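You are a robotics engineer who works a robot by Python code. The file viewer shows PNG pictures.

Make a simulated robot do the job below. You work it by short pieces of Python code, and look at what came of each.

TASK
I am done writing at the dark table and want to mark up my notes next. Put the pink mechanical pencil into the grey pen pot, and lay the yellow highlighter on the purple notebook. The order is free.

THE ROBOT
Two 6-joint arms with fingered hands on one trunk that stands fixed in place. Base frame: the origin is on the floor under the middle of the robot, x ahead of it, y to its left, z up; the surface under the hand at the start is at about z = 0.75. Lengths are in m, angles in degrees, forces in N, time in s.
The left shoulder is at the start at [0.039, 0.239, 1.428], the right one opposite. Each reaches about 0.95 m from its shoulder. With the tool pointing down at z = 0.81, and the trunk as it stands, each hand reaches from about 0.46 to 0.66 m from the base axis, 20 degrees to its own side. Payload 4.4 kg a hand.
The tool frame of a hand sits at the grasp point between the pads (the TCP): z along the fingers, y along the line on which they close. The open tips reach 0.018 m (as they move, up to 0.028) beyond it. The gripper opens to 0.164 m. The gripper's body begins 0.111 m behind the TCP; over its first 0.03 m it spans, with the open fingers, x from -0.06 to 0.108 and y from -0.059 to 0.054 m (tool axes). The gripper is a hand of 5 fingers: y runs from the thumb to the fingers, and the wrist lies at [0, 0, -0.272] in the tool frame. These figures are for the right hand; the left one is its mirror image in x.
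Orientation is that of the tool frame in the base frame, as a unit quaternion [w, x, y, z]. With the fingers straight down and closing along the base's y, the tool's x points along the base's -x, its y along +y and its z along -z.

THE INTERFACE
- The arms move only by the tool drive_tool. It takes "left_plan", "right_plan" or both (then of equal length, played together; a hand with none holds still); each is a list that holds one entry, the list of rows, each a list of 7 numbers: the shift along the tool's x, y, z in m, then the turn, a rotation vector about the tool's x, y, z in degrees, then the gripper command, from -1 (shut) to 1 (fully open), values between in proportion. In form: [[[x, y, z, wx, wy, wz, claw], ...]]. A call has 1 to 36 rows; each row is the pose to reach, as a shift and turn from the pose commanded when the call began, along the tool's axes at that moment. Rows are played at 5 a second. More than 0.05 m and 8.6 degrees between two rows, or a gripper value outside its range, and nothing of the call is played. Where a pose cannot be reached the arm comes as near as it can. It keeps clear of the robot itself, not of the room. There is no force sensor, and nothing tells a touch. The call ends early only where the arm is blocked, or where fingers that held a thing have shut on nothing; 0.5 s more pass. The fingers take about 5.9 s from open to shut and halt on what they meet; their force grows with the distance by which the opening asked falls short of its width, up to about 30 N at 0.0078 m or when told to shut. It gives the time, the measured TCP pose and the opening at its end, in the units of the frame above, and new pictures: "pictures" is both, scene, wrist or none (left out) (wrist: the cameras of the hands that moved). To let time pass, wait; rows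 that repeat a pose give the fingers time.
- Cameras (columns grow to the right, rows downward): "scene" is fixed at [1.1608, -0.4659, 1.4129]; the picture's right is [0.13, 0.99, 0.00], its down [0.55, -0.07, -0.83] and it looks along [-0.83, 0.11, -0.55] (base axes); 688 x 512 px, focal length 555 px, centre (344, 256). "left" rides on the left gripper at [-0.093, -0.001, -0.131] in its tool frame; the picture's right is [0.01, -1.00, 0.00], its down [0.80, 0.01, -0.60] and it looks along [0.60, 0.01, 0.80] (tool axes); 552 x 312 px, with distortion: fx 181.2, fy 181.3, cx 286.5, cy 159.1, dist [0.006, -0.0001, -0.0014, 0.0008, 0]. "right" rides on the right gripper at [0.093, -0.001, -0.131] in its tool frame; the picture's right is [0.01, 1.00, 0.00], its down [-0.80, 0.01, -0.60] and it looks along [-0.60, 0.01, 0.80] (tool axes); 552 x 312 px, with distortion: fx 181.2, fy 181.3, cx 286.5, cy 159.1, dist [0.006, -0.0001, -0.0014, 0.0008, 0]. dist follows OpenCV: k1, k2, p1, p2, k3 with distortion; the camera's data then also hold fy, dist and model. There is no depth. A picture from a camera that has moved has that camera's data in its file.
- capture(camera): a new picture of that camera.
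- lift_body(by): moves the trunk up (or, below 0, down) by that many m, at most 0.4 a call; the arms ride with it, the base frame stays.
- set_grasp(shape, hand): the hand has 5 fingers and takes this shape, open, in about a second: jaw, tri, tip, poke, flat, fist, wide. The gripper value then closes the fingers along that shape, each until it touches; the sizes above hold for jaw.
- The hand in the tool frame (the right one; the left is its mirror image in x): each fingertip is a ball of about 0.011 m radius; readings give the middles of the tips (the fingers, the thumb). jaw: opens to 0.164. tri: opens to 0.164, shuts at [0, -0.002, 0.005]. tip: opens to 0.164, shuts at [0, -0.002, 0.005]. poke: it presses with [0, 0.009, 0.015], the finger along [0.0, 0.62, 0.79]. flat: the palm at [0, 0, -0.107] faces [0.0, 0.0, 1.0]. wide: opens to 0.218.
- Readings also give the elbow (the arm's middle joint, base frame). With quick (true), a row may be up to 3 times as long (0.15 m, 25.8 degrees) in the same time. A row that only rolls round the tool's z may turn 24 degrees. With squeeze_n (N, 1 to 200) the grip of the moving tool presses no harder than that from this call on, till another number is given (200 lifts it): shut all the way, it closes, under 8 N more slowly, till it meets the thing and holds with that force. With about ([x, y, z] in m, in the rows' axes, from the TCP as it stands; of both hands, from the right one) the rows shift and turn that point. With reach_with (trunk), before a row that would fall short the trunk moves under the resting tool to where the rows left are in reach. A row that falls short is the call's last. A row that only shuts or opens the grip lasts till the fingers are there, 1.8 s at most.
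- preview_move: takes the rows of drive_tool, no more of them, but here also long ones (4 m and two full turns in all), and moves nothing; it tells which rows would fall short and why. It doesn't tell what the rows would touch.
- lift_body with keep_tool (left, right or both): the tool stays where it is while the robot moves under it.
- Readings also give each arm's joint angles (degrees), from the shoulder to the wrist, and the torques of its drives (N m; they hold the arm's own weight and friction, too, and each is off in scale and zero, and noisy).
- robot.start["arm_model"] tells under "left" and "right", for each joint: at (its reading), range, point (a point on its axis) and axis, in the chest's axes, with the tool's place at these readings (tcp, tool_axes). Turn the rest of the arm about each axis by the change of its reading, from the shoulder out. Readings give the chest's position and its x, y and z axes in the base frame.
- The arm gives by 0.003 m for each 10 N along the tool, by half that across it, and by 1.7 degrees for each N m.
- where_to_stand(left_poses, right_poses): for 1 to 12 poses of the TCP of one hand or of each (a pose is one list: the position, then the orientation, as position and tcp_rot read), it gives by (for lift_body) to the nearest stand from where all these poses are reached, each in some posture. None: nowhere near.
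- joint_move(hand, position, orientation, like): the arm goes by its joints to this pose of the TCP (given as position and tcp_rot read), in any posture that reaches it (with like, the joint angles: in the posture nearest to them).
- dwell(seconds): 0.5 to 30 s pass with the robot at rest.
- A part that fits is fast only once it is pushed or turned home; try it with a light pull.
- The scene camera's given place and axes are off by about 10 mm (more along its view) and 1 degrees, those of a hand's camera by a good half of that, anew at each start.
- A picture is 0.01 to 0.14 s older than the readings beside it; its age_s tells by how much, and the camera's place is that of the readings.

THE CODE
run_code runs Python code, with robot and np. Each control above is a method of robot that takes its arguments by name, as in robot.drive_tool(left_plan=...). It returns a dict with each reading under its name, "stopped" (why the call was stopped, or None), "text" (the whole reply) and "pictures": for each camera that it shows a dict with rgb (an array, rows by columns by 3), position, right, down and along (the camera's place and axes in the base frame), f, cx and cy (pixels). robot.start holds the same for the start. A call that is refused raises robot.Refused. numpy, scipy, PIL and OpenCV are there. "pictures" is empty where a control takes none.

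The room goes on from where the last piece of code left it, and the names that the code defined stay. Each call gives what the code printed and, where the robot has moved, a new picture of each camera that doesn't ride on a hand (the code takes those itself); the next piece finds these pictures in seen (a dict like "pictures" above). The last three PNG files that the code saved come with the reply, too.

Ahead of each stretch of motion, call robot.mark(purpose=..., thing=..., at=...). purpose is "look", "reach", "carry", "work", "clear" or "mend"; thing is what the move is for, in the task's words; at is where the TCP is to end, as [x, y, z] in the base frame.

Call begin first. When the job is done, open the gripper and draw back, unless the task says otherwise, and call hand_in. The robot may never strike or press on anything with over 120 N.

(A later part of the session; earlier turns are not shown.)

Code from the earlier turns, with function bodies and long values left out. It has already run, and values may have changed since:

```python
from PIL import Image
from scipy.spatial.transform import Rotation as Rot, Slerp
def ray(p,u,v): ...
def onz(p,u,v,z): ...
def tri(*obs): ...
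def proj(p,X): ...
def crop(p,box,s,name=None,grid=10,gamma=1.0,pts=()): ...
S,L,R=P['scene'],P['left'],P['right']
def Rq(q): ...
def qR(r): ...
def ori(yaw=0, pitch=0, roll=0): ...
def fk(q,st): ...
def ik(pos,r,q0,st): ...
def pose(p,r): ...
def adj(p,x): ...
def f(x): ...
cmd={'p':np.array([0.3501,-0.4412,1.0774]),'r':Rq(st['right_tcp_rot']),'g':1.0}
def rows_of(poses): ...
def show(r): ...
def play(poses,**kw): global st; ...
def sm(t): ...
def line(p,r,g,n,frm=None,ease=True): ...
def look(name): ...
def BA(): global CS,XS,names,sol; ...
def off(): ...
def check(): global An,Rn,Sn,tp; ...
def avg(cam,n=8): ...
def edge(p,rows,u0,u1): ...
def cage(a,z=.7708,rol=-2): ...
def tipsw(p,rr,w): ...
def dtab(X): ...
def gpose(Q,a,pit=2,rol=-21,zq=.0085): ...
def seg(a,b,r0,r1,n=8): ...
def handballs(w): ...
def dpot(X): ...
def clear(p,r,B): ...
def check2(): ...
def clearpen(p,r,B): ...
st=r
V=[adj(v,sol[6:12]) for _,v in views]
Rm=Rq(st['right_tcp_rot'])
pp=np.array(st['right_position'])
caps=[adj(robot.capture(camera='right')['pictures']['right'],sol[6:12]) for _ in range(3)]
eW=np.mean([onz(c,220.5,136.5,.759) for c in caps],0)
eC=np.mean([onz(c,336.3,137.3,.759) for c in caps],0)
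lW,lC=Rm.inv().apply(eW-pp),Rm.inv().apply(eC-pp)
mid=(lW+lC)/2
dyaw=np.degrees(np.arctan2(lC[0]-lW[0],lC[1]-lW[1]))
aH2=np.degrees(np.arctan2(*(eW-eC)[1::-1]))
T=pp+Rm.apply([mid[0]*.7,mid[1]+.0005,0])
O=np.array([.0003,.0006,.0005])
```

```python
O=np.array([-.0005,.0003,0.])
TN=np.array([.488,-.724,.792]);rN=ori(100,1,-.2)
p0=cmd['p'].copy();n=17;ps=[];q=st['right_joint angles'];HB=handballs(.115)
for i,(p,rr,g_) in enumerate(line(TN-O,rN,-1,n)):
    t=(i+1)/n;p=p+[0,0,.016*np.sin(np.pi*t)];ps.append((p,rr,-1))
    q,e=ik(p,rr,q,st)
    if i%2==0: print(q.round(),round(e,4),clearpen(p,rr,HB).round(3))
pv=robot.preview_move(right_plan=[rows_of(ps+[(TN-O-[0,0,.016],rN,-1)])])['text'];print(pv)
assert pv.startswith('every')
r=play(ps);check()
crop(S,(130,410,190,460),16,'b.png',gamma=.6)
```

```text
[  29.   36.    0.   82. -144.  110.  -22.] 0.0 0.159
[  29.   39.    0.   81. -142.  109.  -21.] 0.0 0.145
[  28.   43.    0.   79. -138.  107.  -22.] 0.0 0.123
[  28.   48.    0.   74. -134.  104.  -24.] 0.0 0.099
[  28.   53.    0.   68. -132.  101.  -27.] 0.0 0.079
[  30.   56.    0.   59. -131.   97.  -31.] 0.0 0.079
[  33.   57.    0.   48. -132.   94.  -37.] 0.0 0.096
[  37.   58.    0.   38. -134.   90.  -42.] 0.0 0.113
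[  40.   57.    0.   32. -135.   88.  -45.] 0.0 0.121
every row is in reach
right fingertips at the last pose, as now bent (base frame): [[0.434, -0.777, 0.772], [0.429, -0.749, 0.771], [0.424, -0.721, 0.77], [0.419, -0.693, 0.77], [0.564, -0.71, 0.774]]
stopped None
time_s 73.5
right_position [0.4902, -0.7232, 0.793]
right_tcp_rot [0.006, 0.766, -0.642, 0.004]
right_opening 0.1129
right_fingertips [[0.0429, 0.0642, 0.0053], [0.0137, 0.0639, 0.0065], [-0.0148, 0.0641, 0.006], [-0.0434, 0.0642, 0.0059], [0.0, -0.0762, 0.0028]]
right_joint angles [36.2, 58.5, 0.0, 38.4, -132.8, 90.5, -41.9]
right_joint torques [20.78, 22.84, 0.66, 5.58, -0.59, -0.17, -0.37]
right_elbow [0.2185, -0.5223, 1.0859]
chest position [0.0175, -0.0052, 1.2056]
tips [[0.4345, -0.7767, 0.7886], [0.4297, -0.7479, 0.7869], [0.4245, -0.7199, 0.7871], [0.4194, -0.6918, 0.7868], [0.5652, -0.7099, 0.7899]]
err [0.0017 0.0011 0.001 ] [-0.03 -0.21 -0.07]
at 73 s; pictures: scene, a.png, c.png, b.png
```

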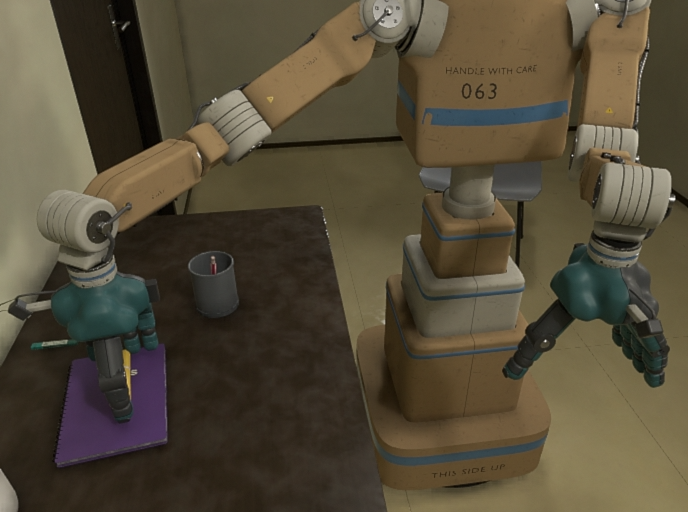

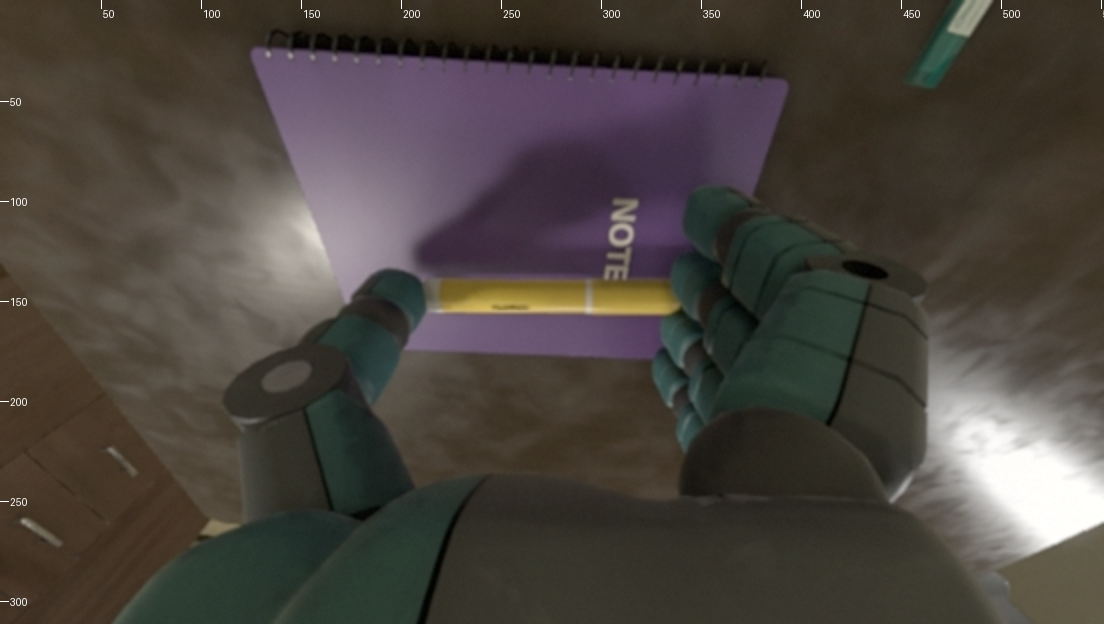

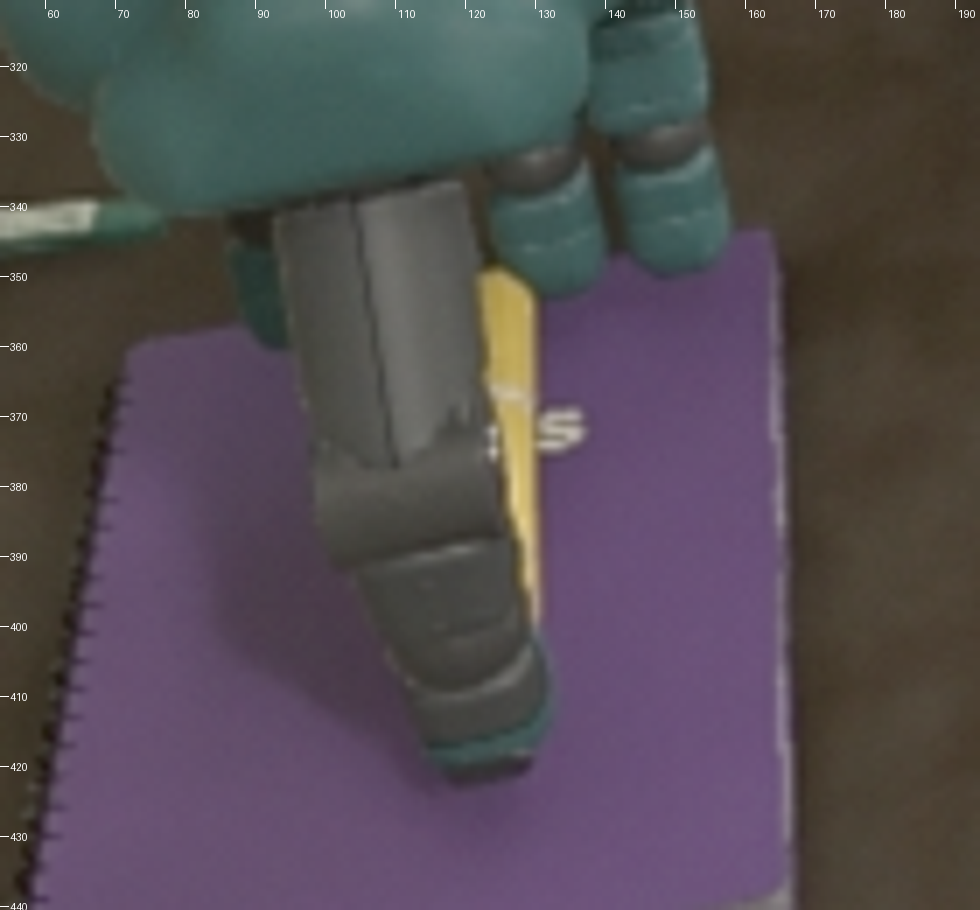

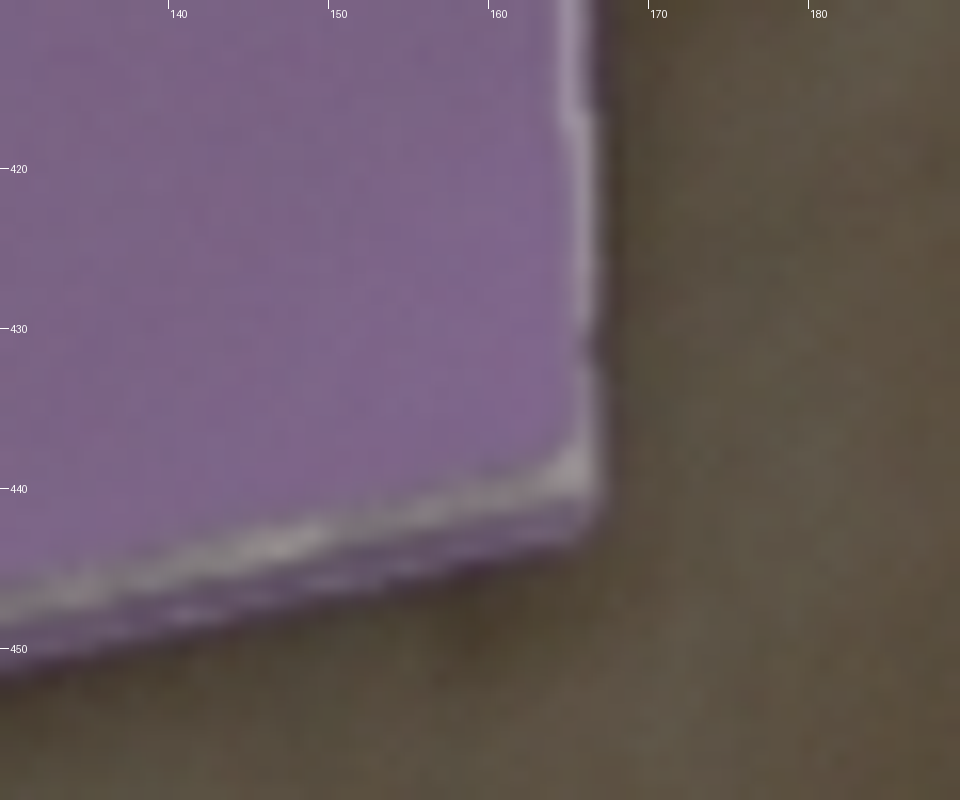

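```python
caps=[adj(robot.capture(camera='right')['pictures']['right'],sol[6:12]) for _ in range(2)]
for c in caps:
    print(tri((c,394.5,39),(CS['S'],71.7,359.5)),tri((c,124,22.5),(CS['S'],54.5,462)),tri((c,394.5,39),(CS['R1'],69.5,162)))
    for z in (.756,.760,.764): print(z,np.linalg.norm(onz(c,394.5,39,z)-onz(c,124,22.5,z)))
b=onz(CS['S'],150,446.7,.7495);print([ (h,proj(CS['S'],b+[0,0,h]).round(1)) for h in (.008,.010,.012)])
crop(S,(45,440,85,475),20,'a.png',gamma=.6,grid=5)
crop(V[14],(100,0,220,40),10,'b.png',gamma=.6,pts=[proj(V[14],[.603,-.650,z]) for z in (.7495,.7595)])
crop(L,(500,130,552,170),18,'c.png',gamma=.6,pts=[proj(CS['L'],[.3945,-.6803,z]) for z in (.7495,.7595)])
```

```text
(array([ 0.4208, -0.8273,  0.7661]), [0.0006, 0.0006]) (array([ 0.623 , -0.7981,  0.762 ]), [0.0001, 0.0001]) (array([ 0.4177, -0.8285,  0.7602]), [0.0008, 0.0008])
0.756 0.21312851083485002
0.76 0.20828605249243687
0.764 0.20344359415002375
(array([ 0.4208, -0.8273,  0.7661]), [0.0006, 0.0006]) (array([ 0.623 , -0.7981,  0.762 ]), [0.0001, 0.0001]) (array([ 0.4177, -0.8285,  0.7602]), [0.0008, 0.0008])
0.756 0.21312851083485002
0.76 0.20828605249243687
0.764 0.20344359415002375
[(0.008, array([148.9, 443.1])), (0.01, array([148.6, 442.2])), (0.012, array([148.3, 441.3]))]
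at 73 s; pictures: a.png, b.png, c.png
```

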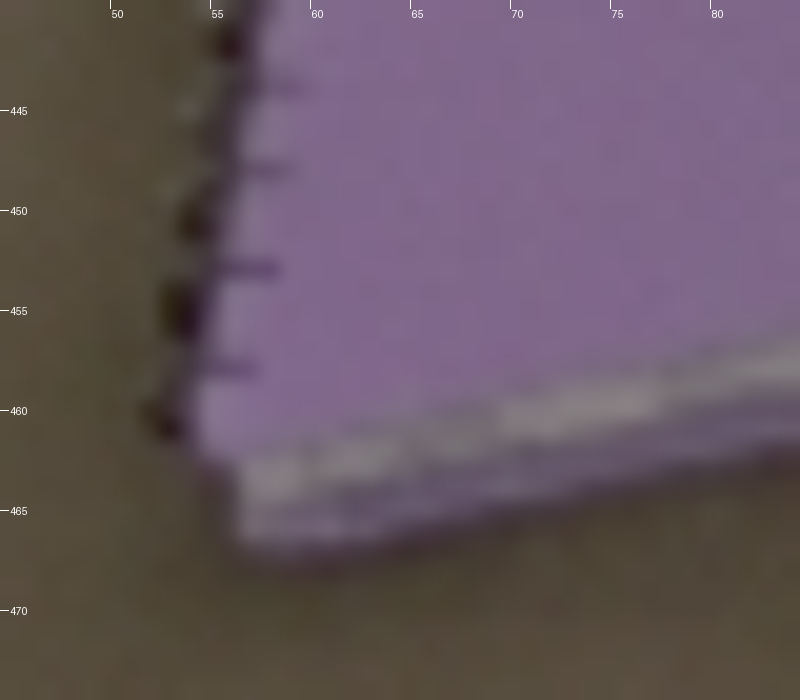

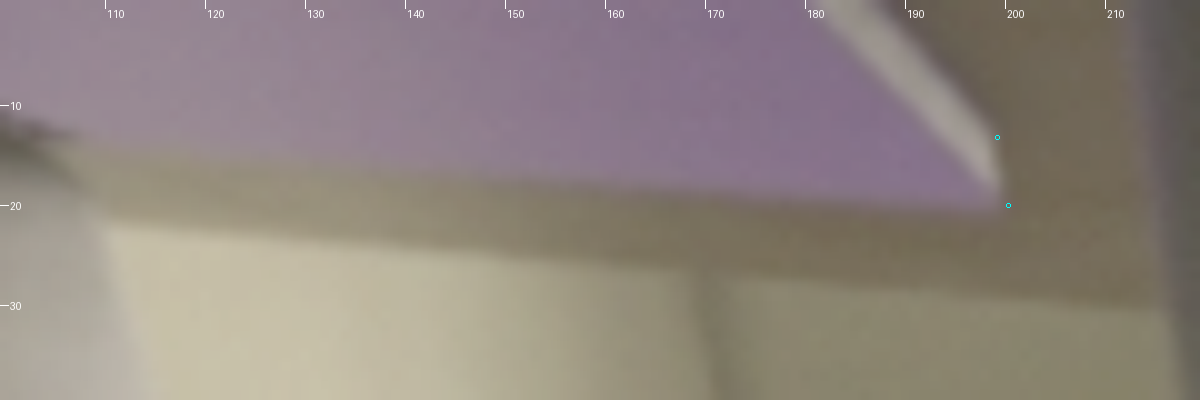

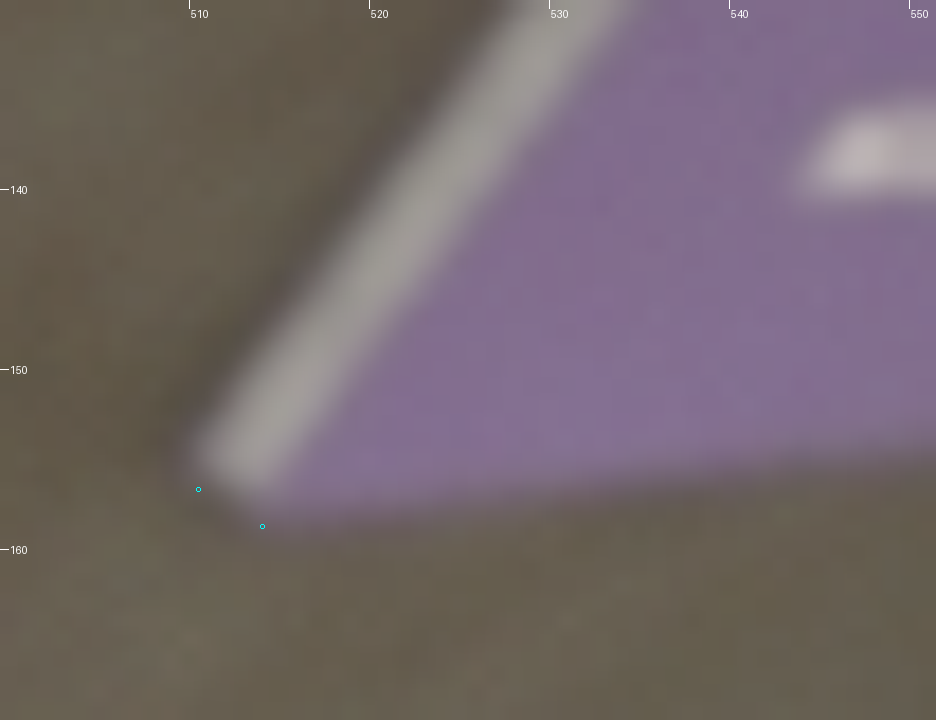

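```python
p1=cmd['p'].copy();p1[2]=.7788
r=play(line(p1,ori(100,.4,-.2),-1,5));check()
```

```text
stopped None
time_s 75.0
right_position [0.4894, -0.7251, 0.7803]
right_tcp_rot [0.003, 0.767, -0.642, -0.001]
right_opening 0.1129
right_fingertips [[0.0429, 0.0642, 0.0053], [0.0137, 0.0639, 0.0065], [-0.0148, 0.0641, 0.006], [-0.0434, 0.0642, 0.0059], [0.0, -0.0762, 0.0028]]
right_joint angles [37.8, 57.6, 0.0, 33.9, -133.8, 88.6, -44.2]
right_joint torques [20.29, 21.08, 0.33, 5.1, -0.44, -0.42, -0.4]
right_elbow [0.2247, -0.5147, 1.0852]
chest position [0.0158, -0.0056, 1.2062]
tips [[0.4337, -0.7786, 0.7755], [0.4289, -0.7499, 0.7742], [0.4237, -0.7218, 0.7746], [0.4185, -0.6937, 0.7747], [0.5644, -0.7117, 0.7771]]
err [ 0.0009 -0.0008  0.0015] [-0.14 -0.27 -0.14]
at 75 s; pictures: scene, a.png, b.png, c.png
```

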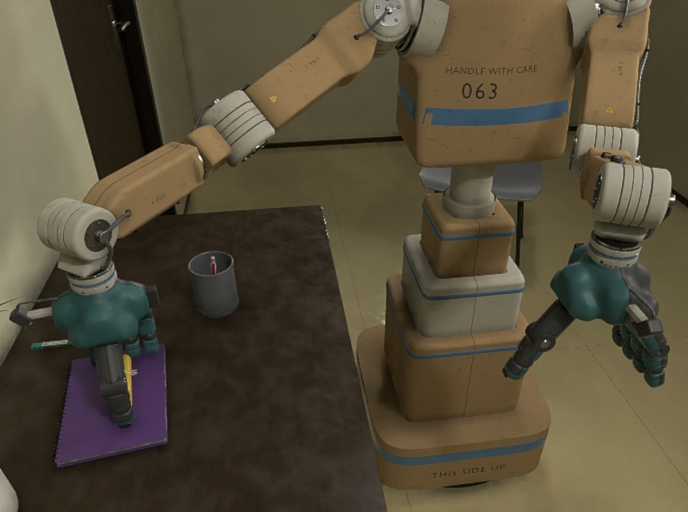

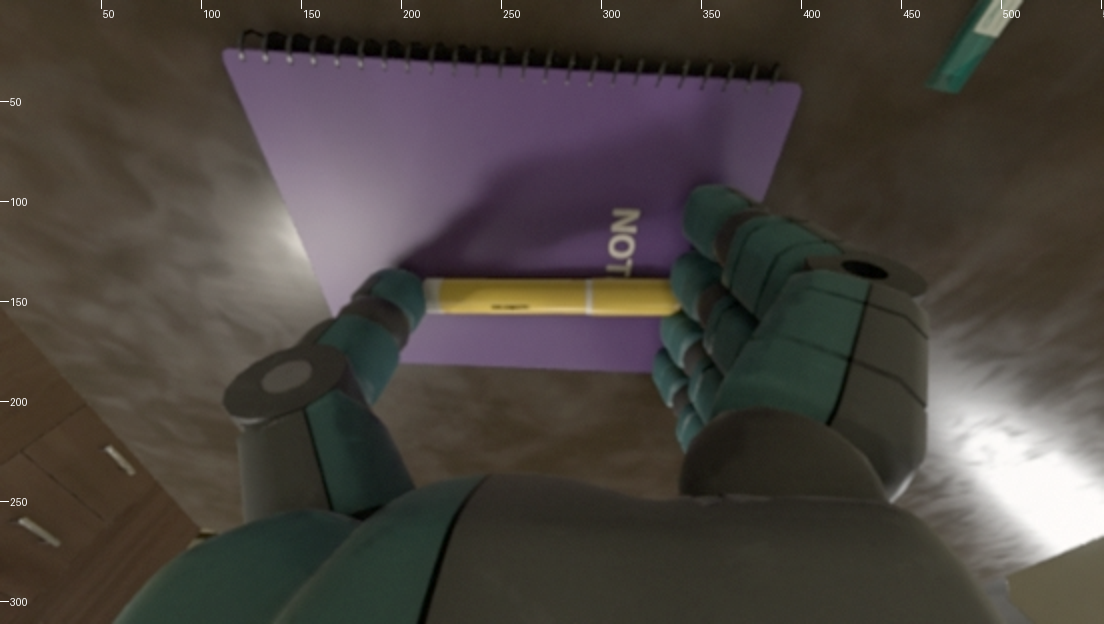

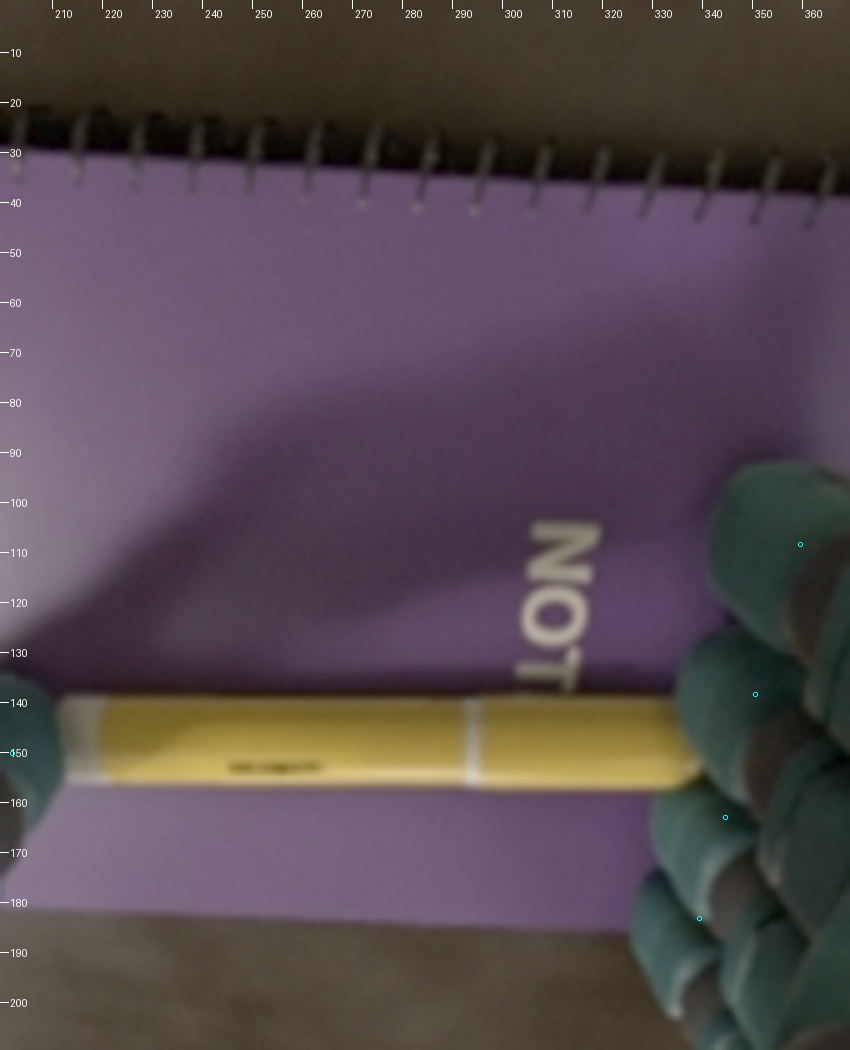

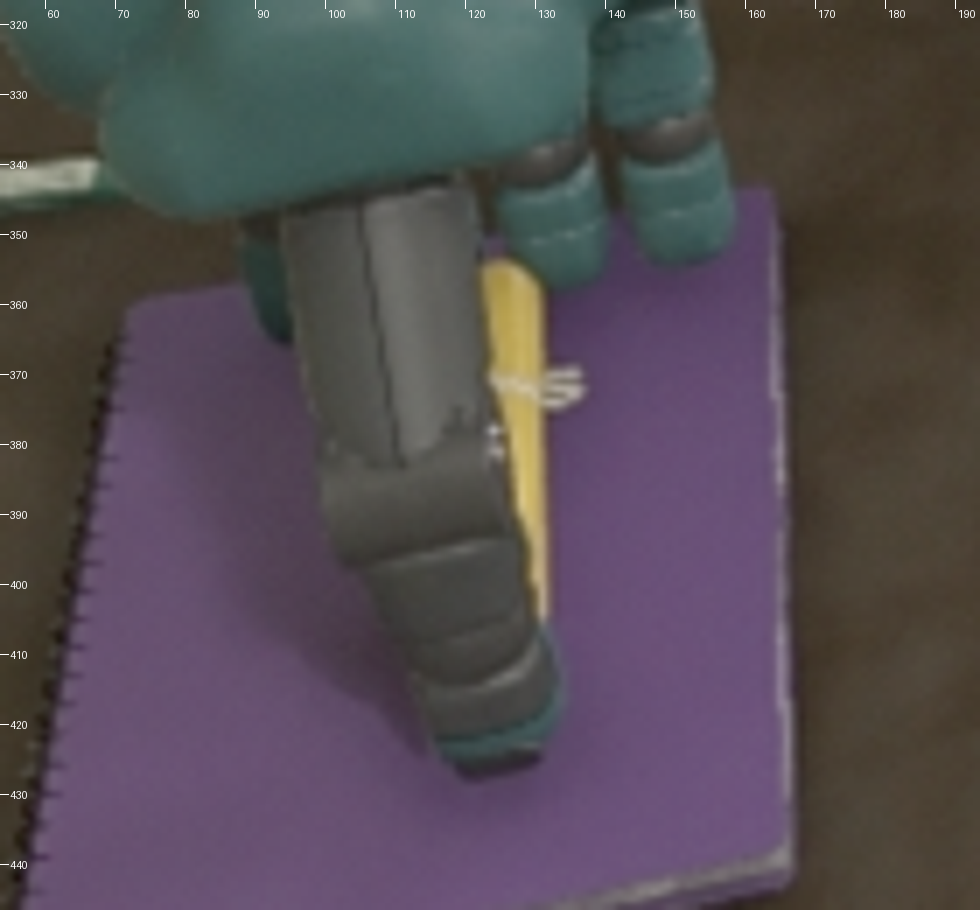

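```python
p0=cmd['p'].copy();r0=cmd['r'];pE=np.array([.50,-.62,.91])
robot.mark(purpose='clear',thing='yellow highlighter',at=list(map(float,pE)))
cl=lambda w:w/.082-1
ps=[(p0,r0,cl(.119)),(p0+[0,0,.0007],r0,cl(.124)),(p0+[0,0,.0015],r0,cl(.129)),(p0+[0,0,.002],r0,cl(.134)),(p0+[0,0,.003],r0,cl(.139)),(p0+[0,0,.005],r0,cl(.144))]
a0=ps[-1][0];n=11;rv=(r0.inv()*ori(100,3,4)).as_rotvec()
for i in range(1,n+1):
    s=sm(.1+.9*i/n);p=(1-s)**2*a0+2*s*(1-s)*(a0+[0,0,.09])+s*s*pE
    ps.append((p,r0*Rot.from_rotvec(rv*s),cl(min(.16,.144+.005*i))))
print(min(clearpen(p,rr,handballs(.16)) for p,rr,_ in ps))
pv=robot.preview_move(right_plan=[rows_of(ps)])['text'];print(pv)
assert pv.startswith('every')
r=play(ps)
Rn=look('Rf');Sf=robot.capture(camera='scene')['pictures']['scene']
import time;time.sleep(1.5)
Sg=robot.capture(camera='scene')['pictures']['scene']
def ycen(p):
    a_=p['rgb'][330:470,50:175].astype(int);m=(a_[...,0]>140)&(a_[...,2]<a_[...,0]-60);return np.argwhere(m).mean(0)
print(ycen(Sf),ycen(Sg))
crop(Sg,(10,230,280,480),4,'b.png',gamma=.75,grid=50)
Image.fromarray((Sg['rgb']//2+S['rgb']//2)).resize((1032,768)).save('c.png')
```

```text
0.0502385674773265
every row is in reach
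right fingertips at the last pose, as now bent (base frame): [[0.445, -0.673, 0.902], [0.44, -0.645, 0.901], [0.435, -0.617, 0.899], [0.43, -0.589, 0.898], [0.575, -0.606, 0.913]]
stopped None
time_s 80.3
right_position [0.5004, -0.6196, 0.9099]
right_tcp_rot [-0.009, 0.766, -0.641, 0.044]
right_opening 0.1594
right_fingertips [[0.0433, 0.0913, 0.0064], [0.0145, 0.0908, 0.0052], [-0.014, 0.0908, 0.0058], [-0.0434, 0.0908, 0.0061], [0.0003, -0.0958, 0.0034]]
right_joint angles [25.2, 67.3, 0.0, 78.8, -117.4, 102.8, -13.9]
right_joint torques [19.12, 22.05, 0.3, 4.24, -0.33, -0.1, -0.29]
right_elbow [0.1568, -0.5595, 1.1012]
chest position [0.0159, -0.0059, 1.2061]
tips [[0.4188, -0.6787, 0.8995], [0.4142, -0.6502, 0.8992], [0.4093, -0.6222, 0.897], [0.4042, -0.5933, 0.895], [0.5948, -0.603, 0.9133]]
err [ 0.0004  0.0004 -0.0001] [ 0.04  0.2  -0.06]
[49.883  76.5989] [49.8255 76.5983]
at 80 s; pictures: scene, a.png, b.png, c.png
```

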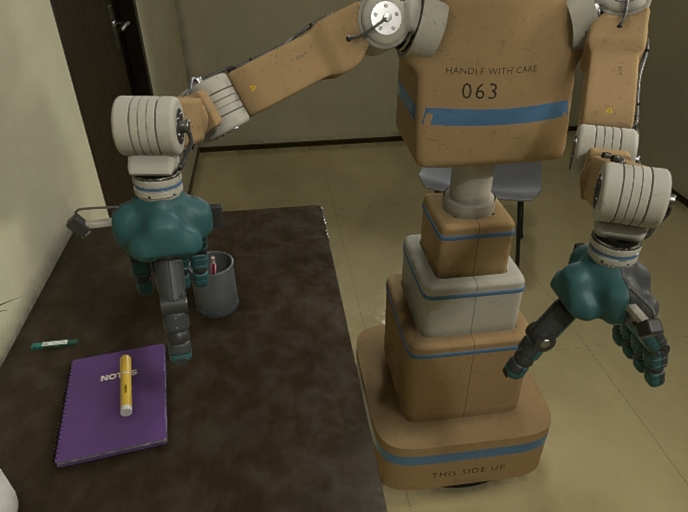

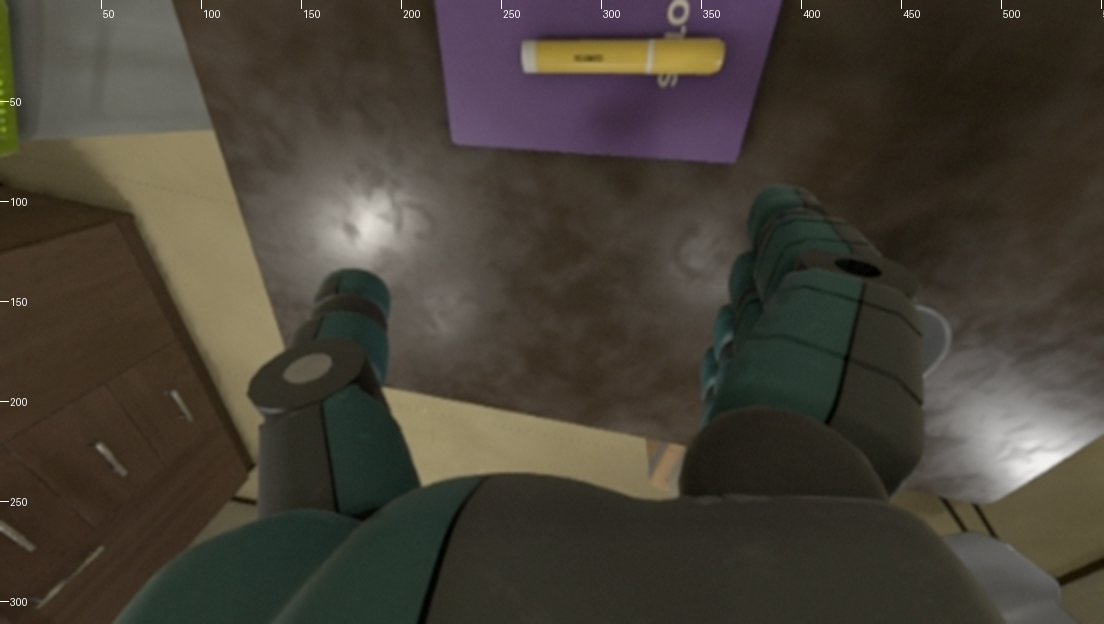

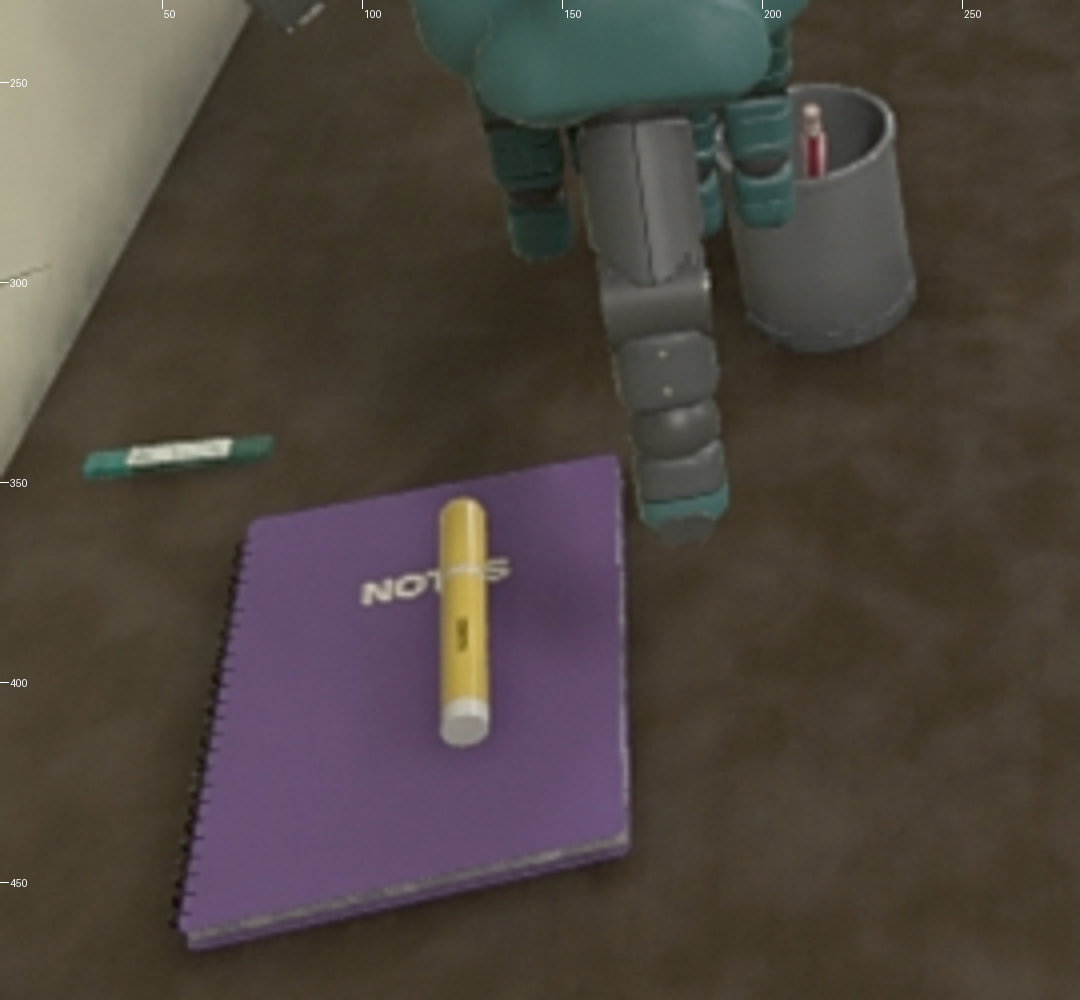

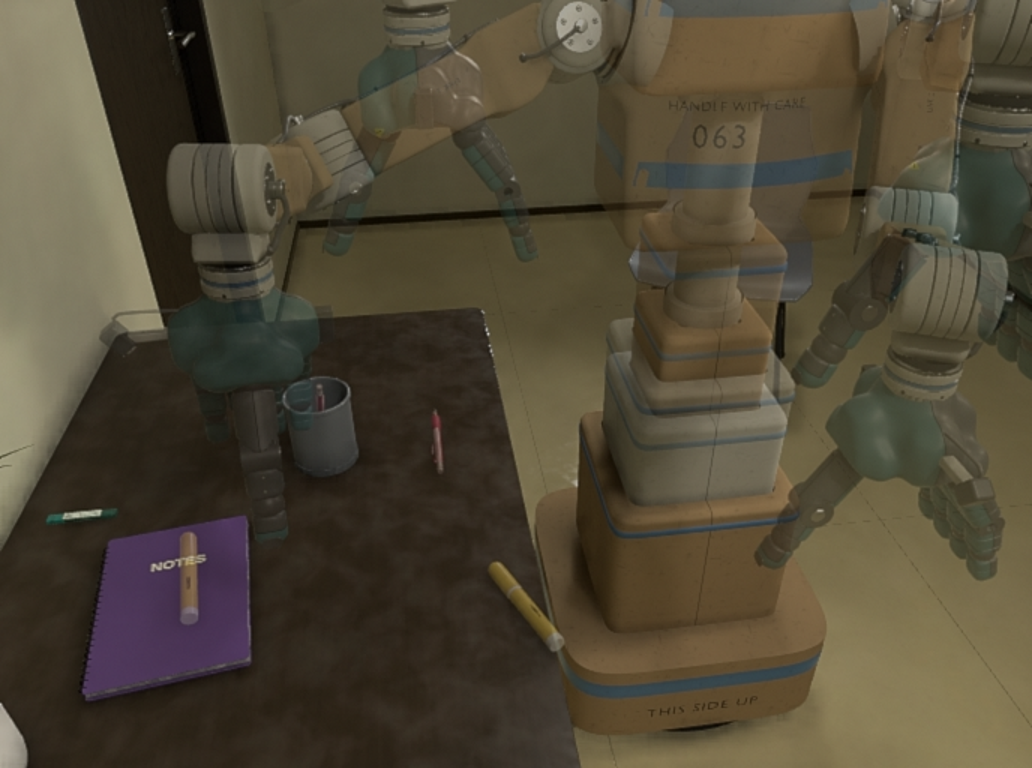

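```python
pE=np.array([.56,-.51,.95]);robot.mark(purpose='clear',thing='yellow highlighter',at=list(map(float,pE)))
ps=line(pE,ori(100,4,10),1.0,7)
pv=robot.preview_move(right_plan=[rows_of(ps)])['text'];print(pv)
assert pv.startswith('every')
r=play(ps)
Sg=robot.capture(camera='scene')['pictures']['scene'];print(ycen(Sg));crop(Sg,(10,230,280,480),4,'b.png',gamma=.75,grid=50)
```

```text
every row is in reach
right fingertips at the last pose, as now bent (base frame): [[0.48, -0.568, 0.932], [0.475, -0.54, 0.93], [0.47, -0.512, 0.928], [0.465, -0.484, 0.926], [0.652, -0.492, 0.964]]
stopped None
time_s 82.0
right_position [0.5604, -0.5096, 0.9517]
right_tcp_rot [-0.043, 0.767, -0.635, 0.084]
right_opening 0.1621
right_fingertips [[0.0425, 0.0924, 0.0062], [0.0141, 0.0924, 0.0062], [-0.0139, 0.0931, 0.0055], [-0.0423, 0.0925, 0.0052], [0.0, -0.0959, 0.0026]]
right_joint angles [34.0, 57.2, 0.0, 89.6, -125.0, 110.0, -2.1]
right_joint torques [21.81, 17.97, 0.71, 4.54, -0.56, -0.29, -0.46]
right_elbow [0.2148, -0.5195, 1.0711]
chest position [0.0174, -0.0054, 1.2055]
tips [[0.4799, -0.5691, 0.9328], [0.4748, -0.5413, 0.9307], [0.4689, -0.5139, 0.9292], [0.4644, -0.4859, 0.9275], [0.6536, -0.4915, 0.9657]]
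err [0.0004 0.0004 0.0017] [-0.01  0.19 -0.42]
[49.0205 76.2737]
at 82 s; pictures: scene, b.png
```

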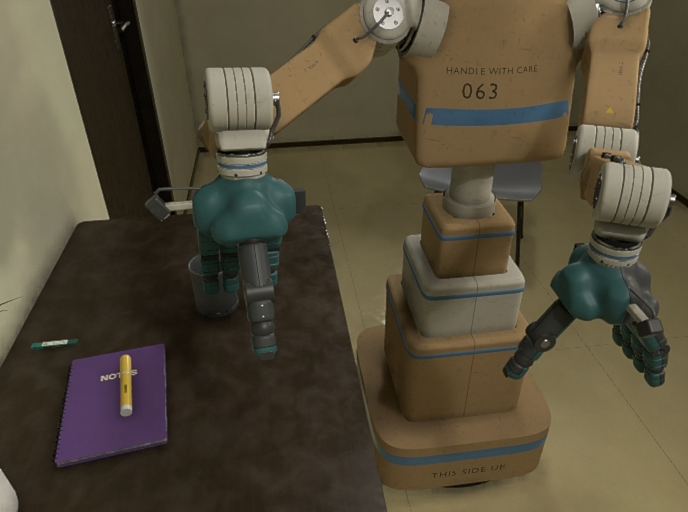

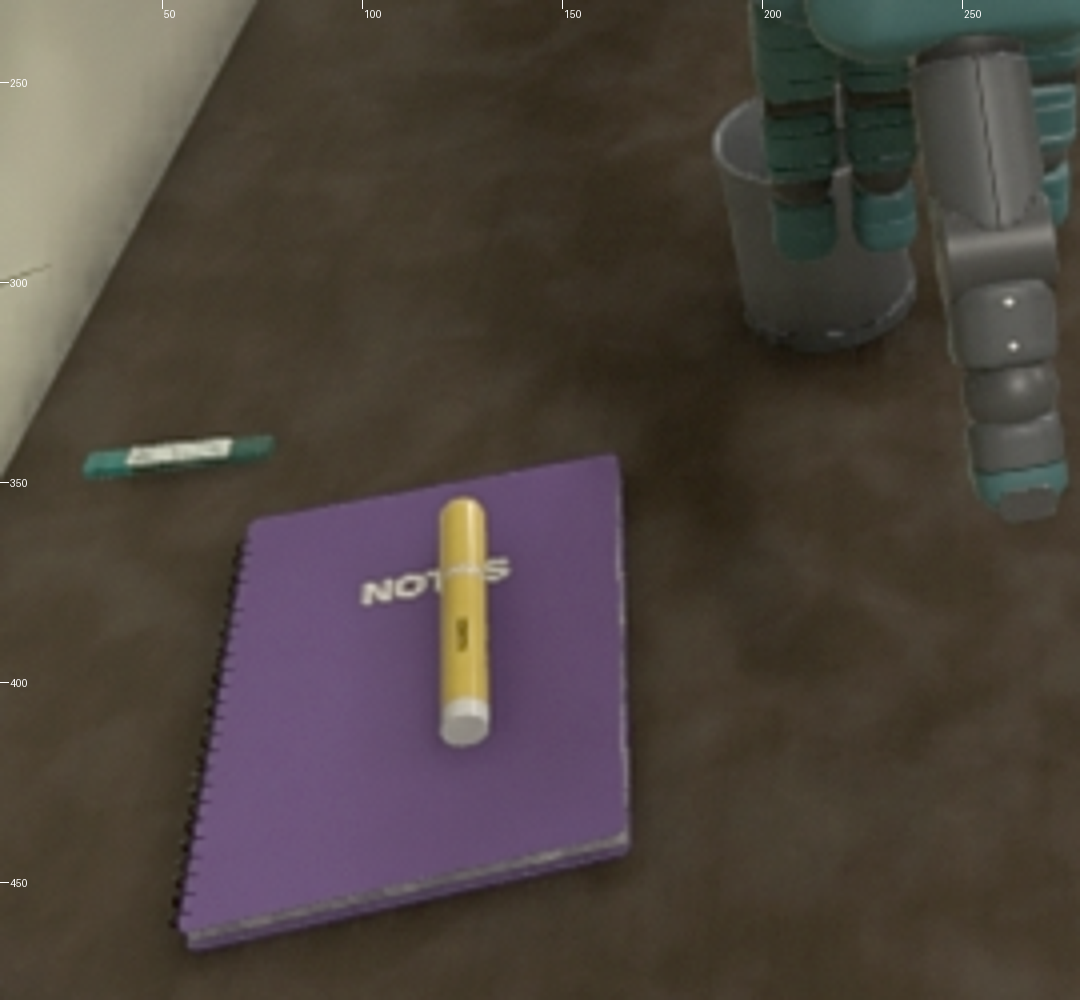

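Request:
hand_in()

```text
Handed in.
```

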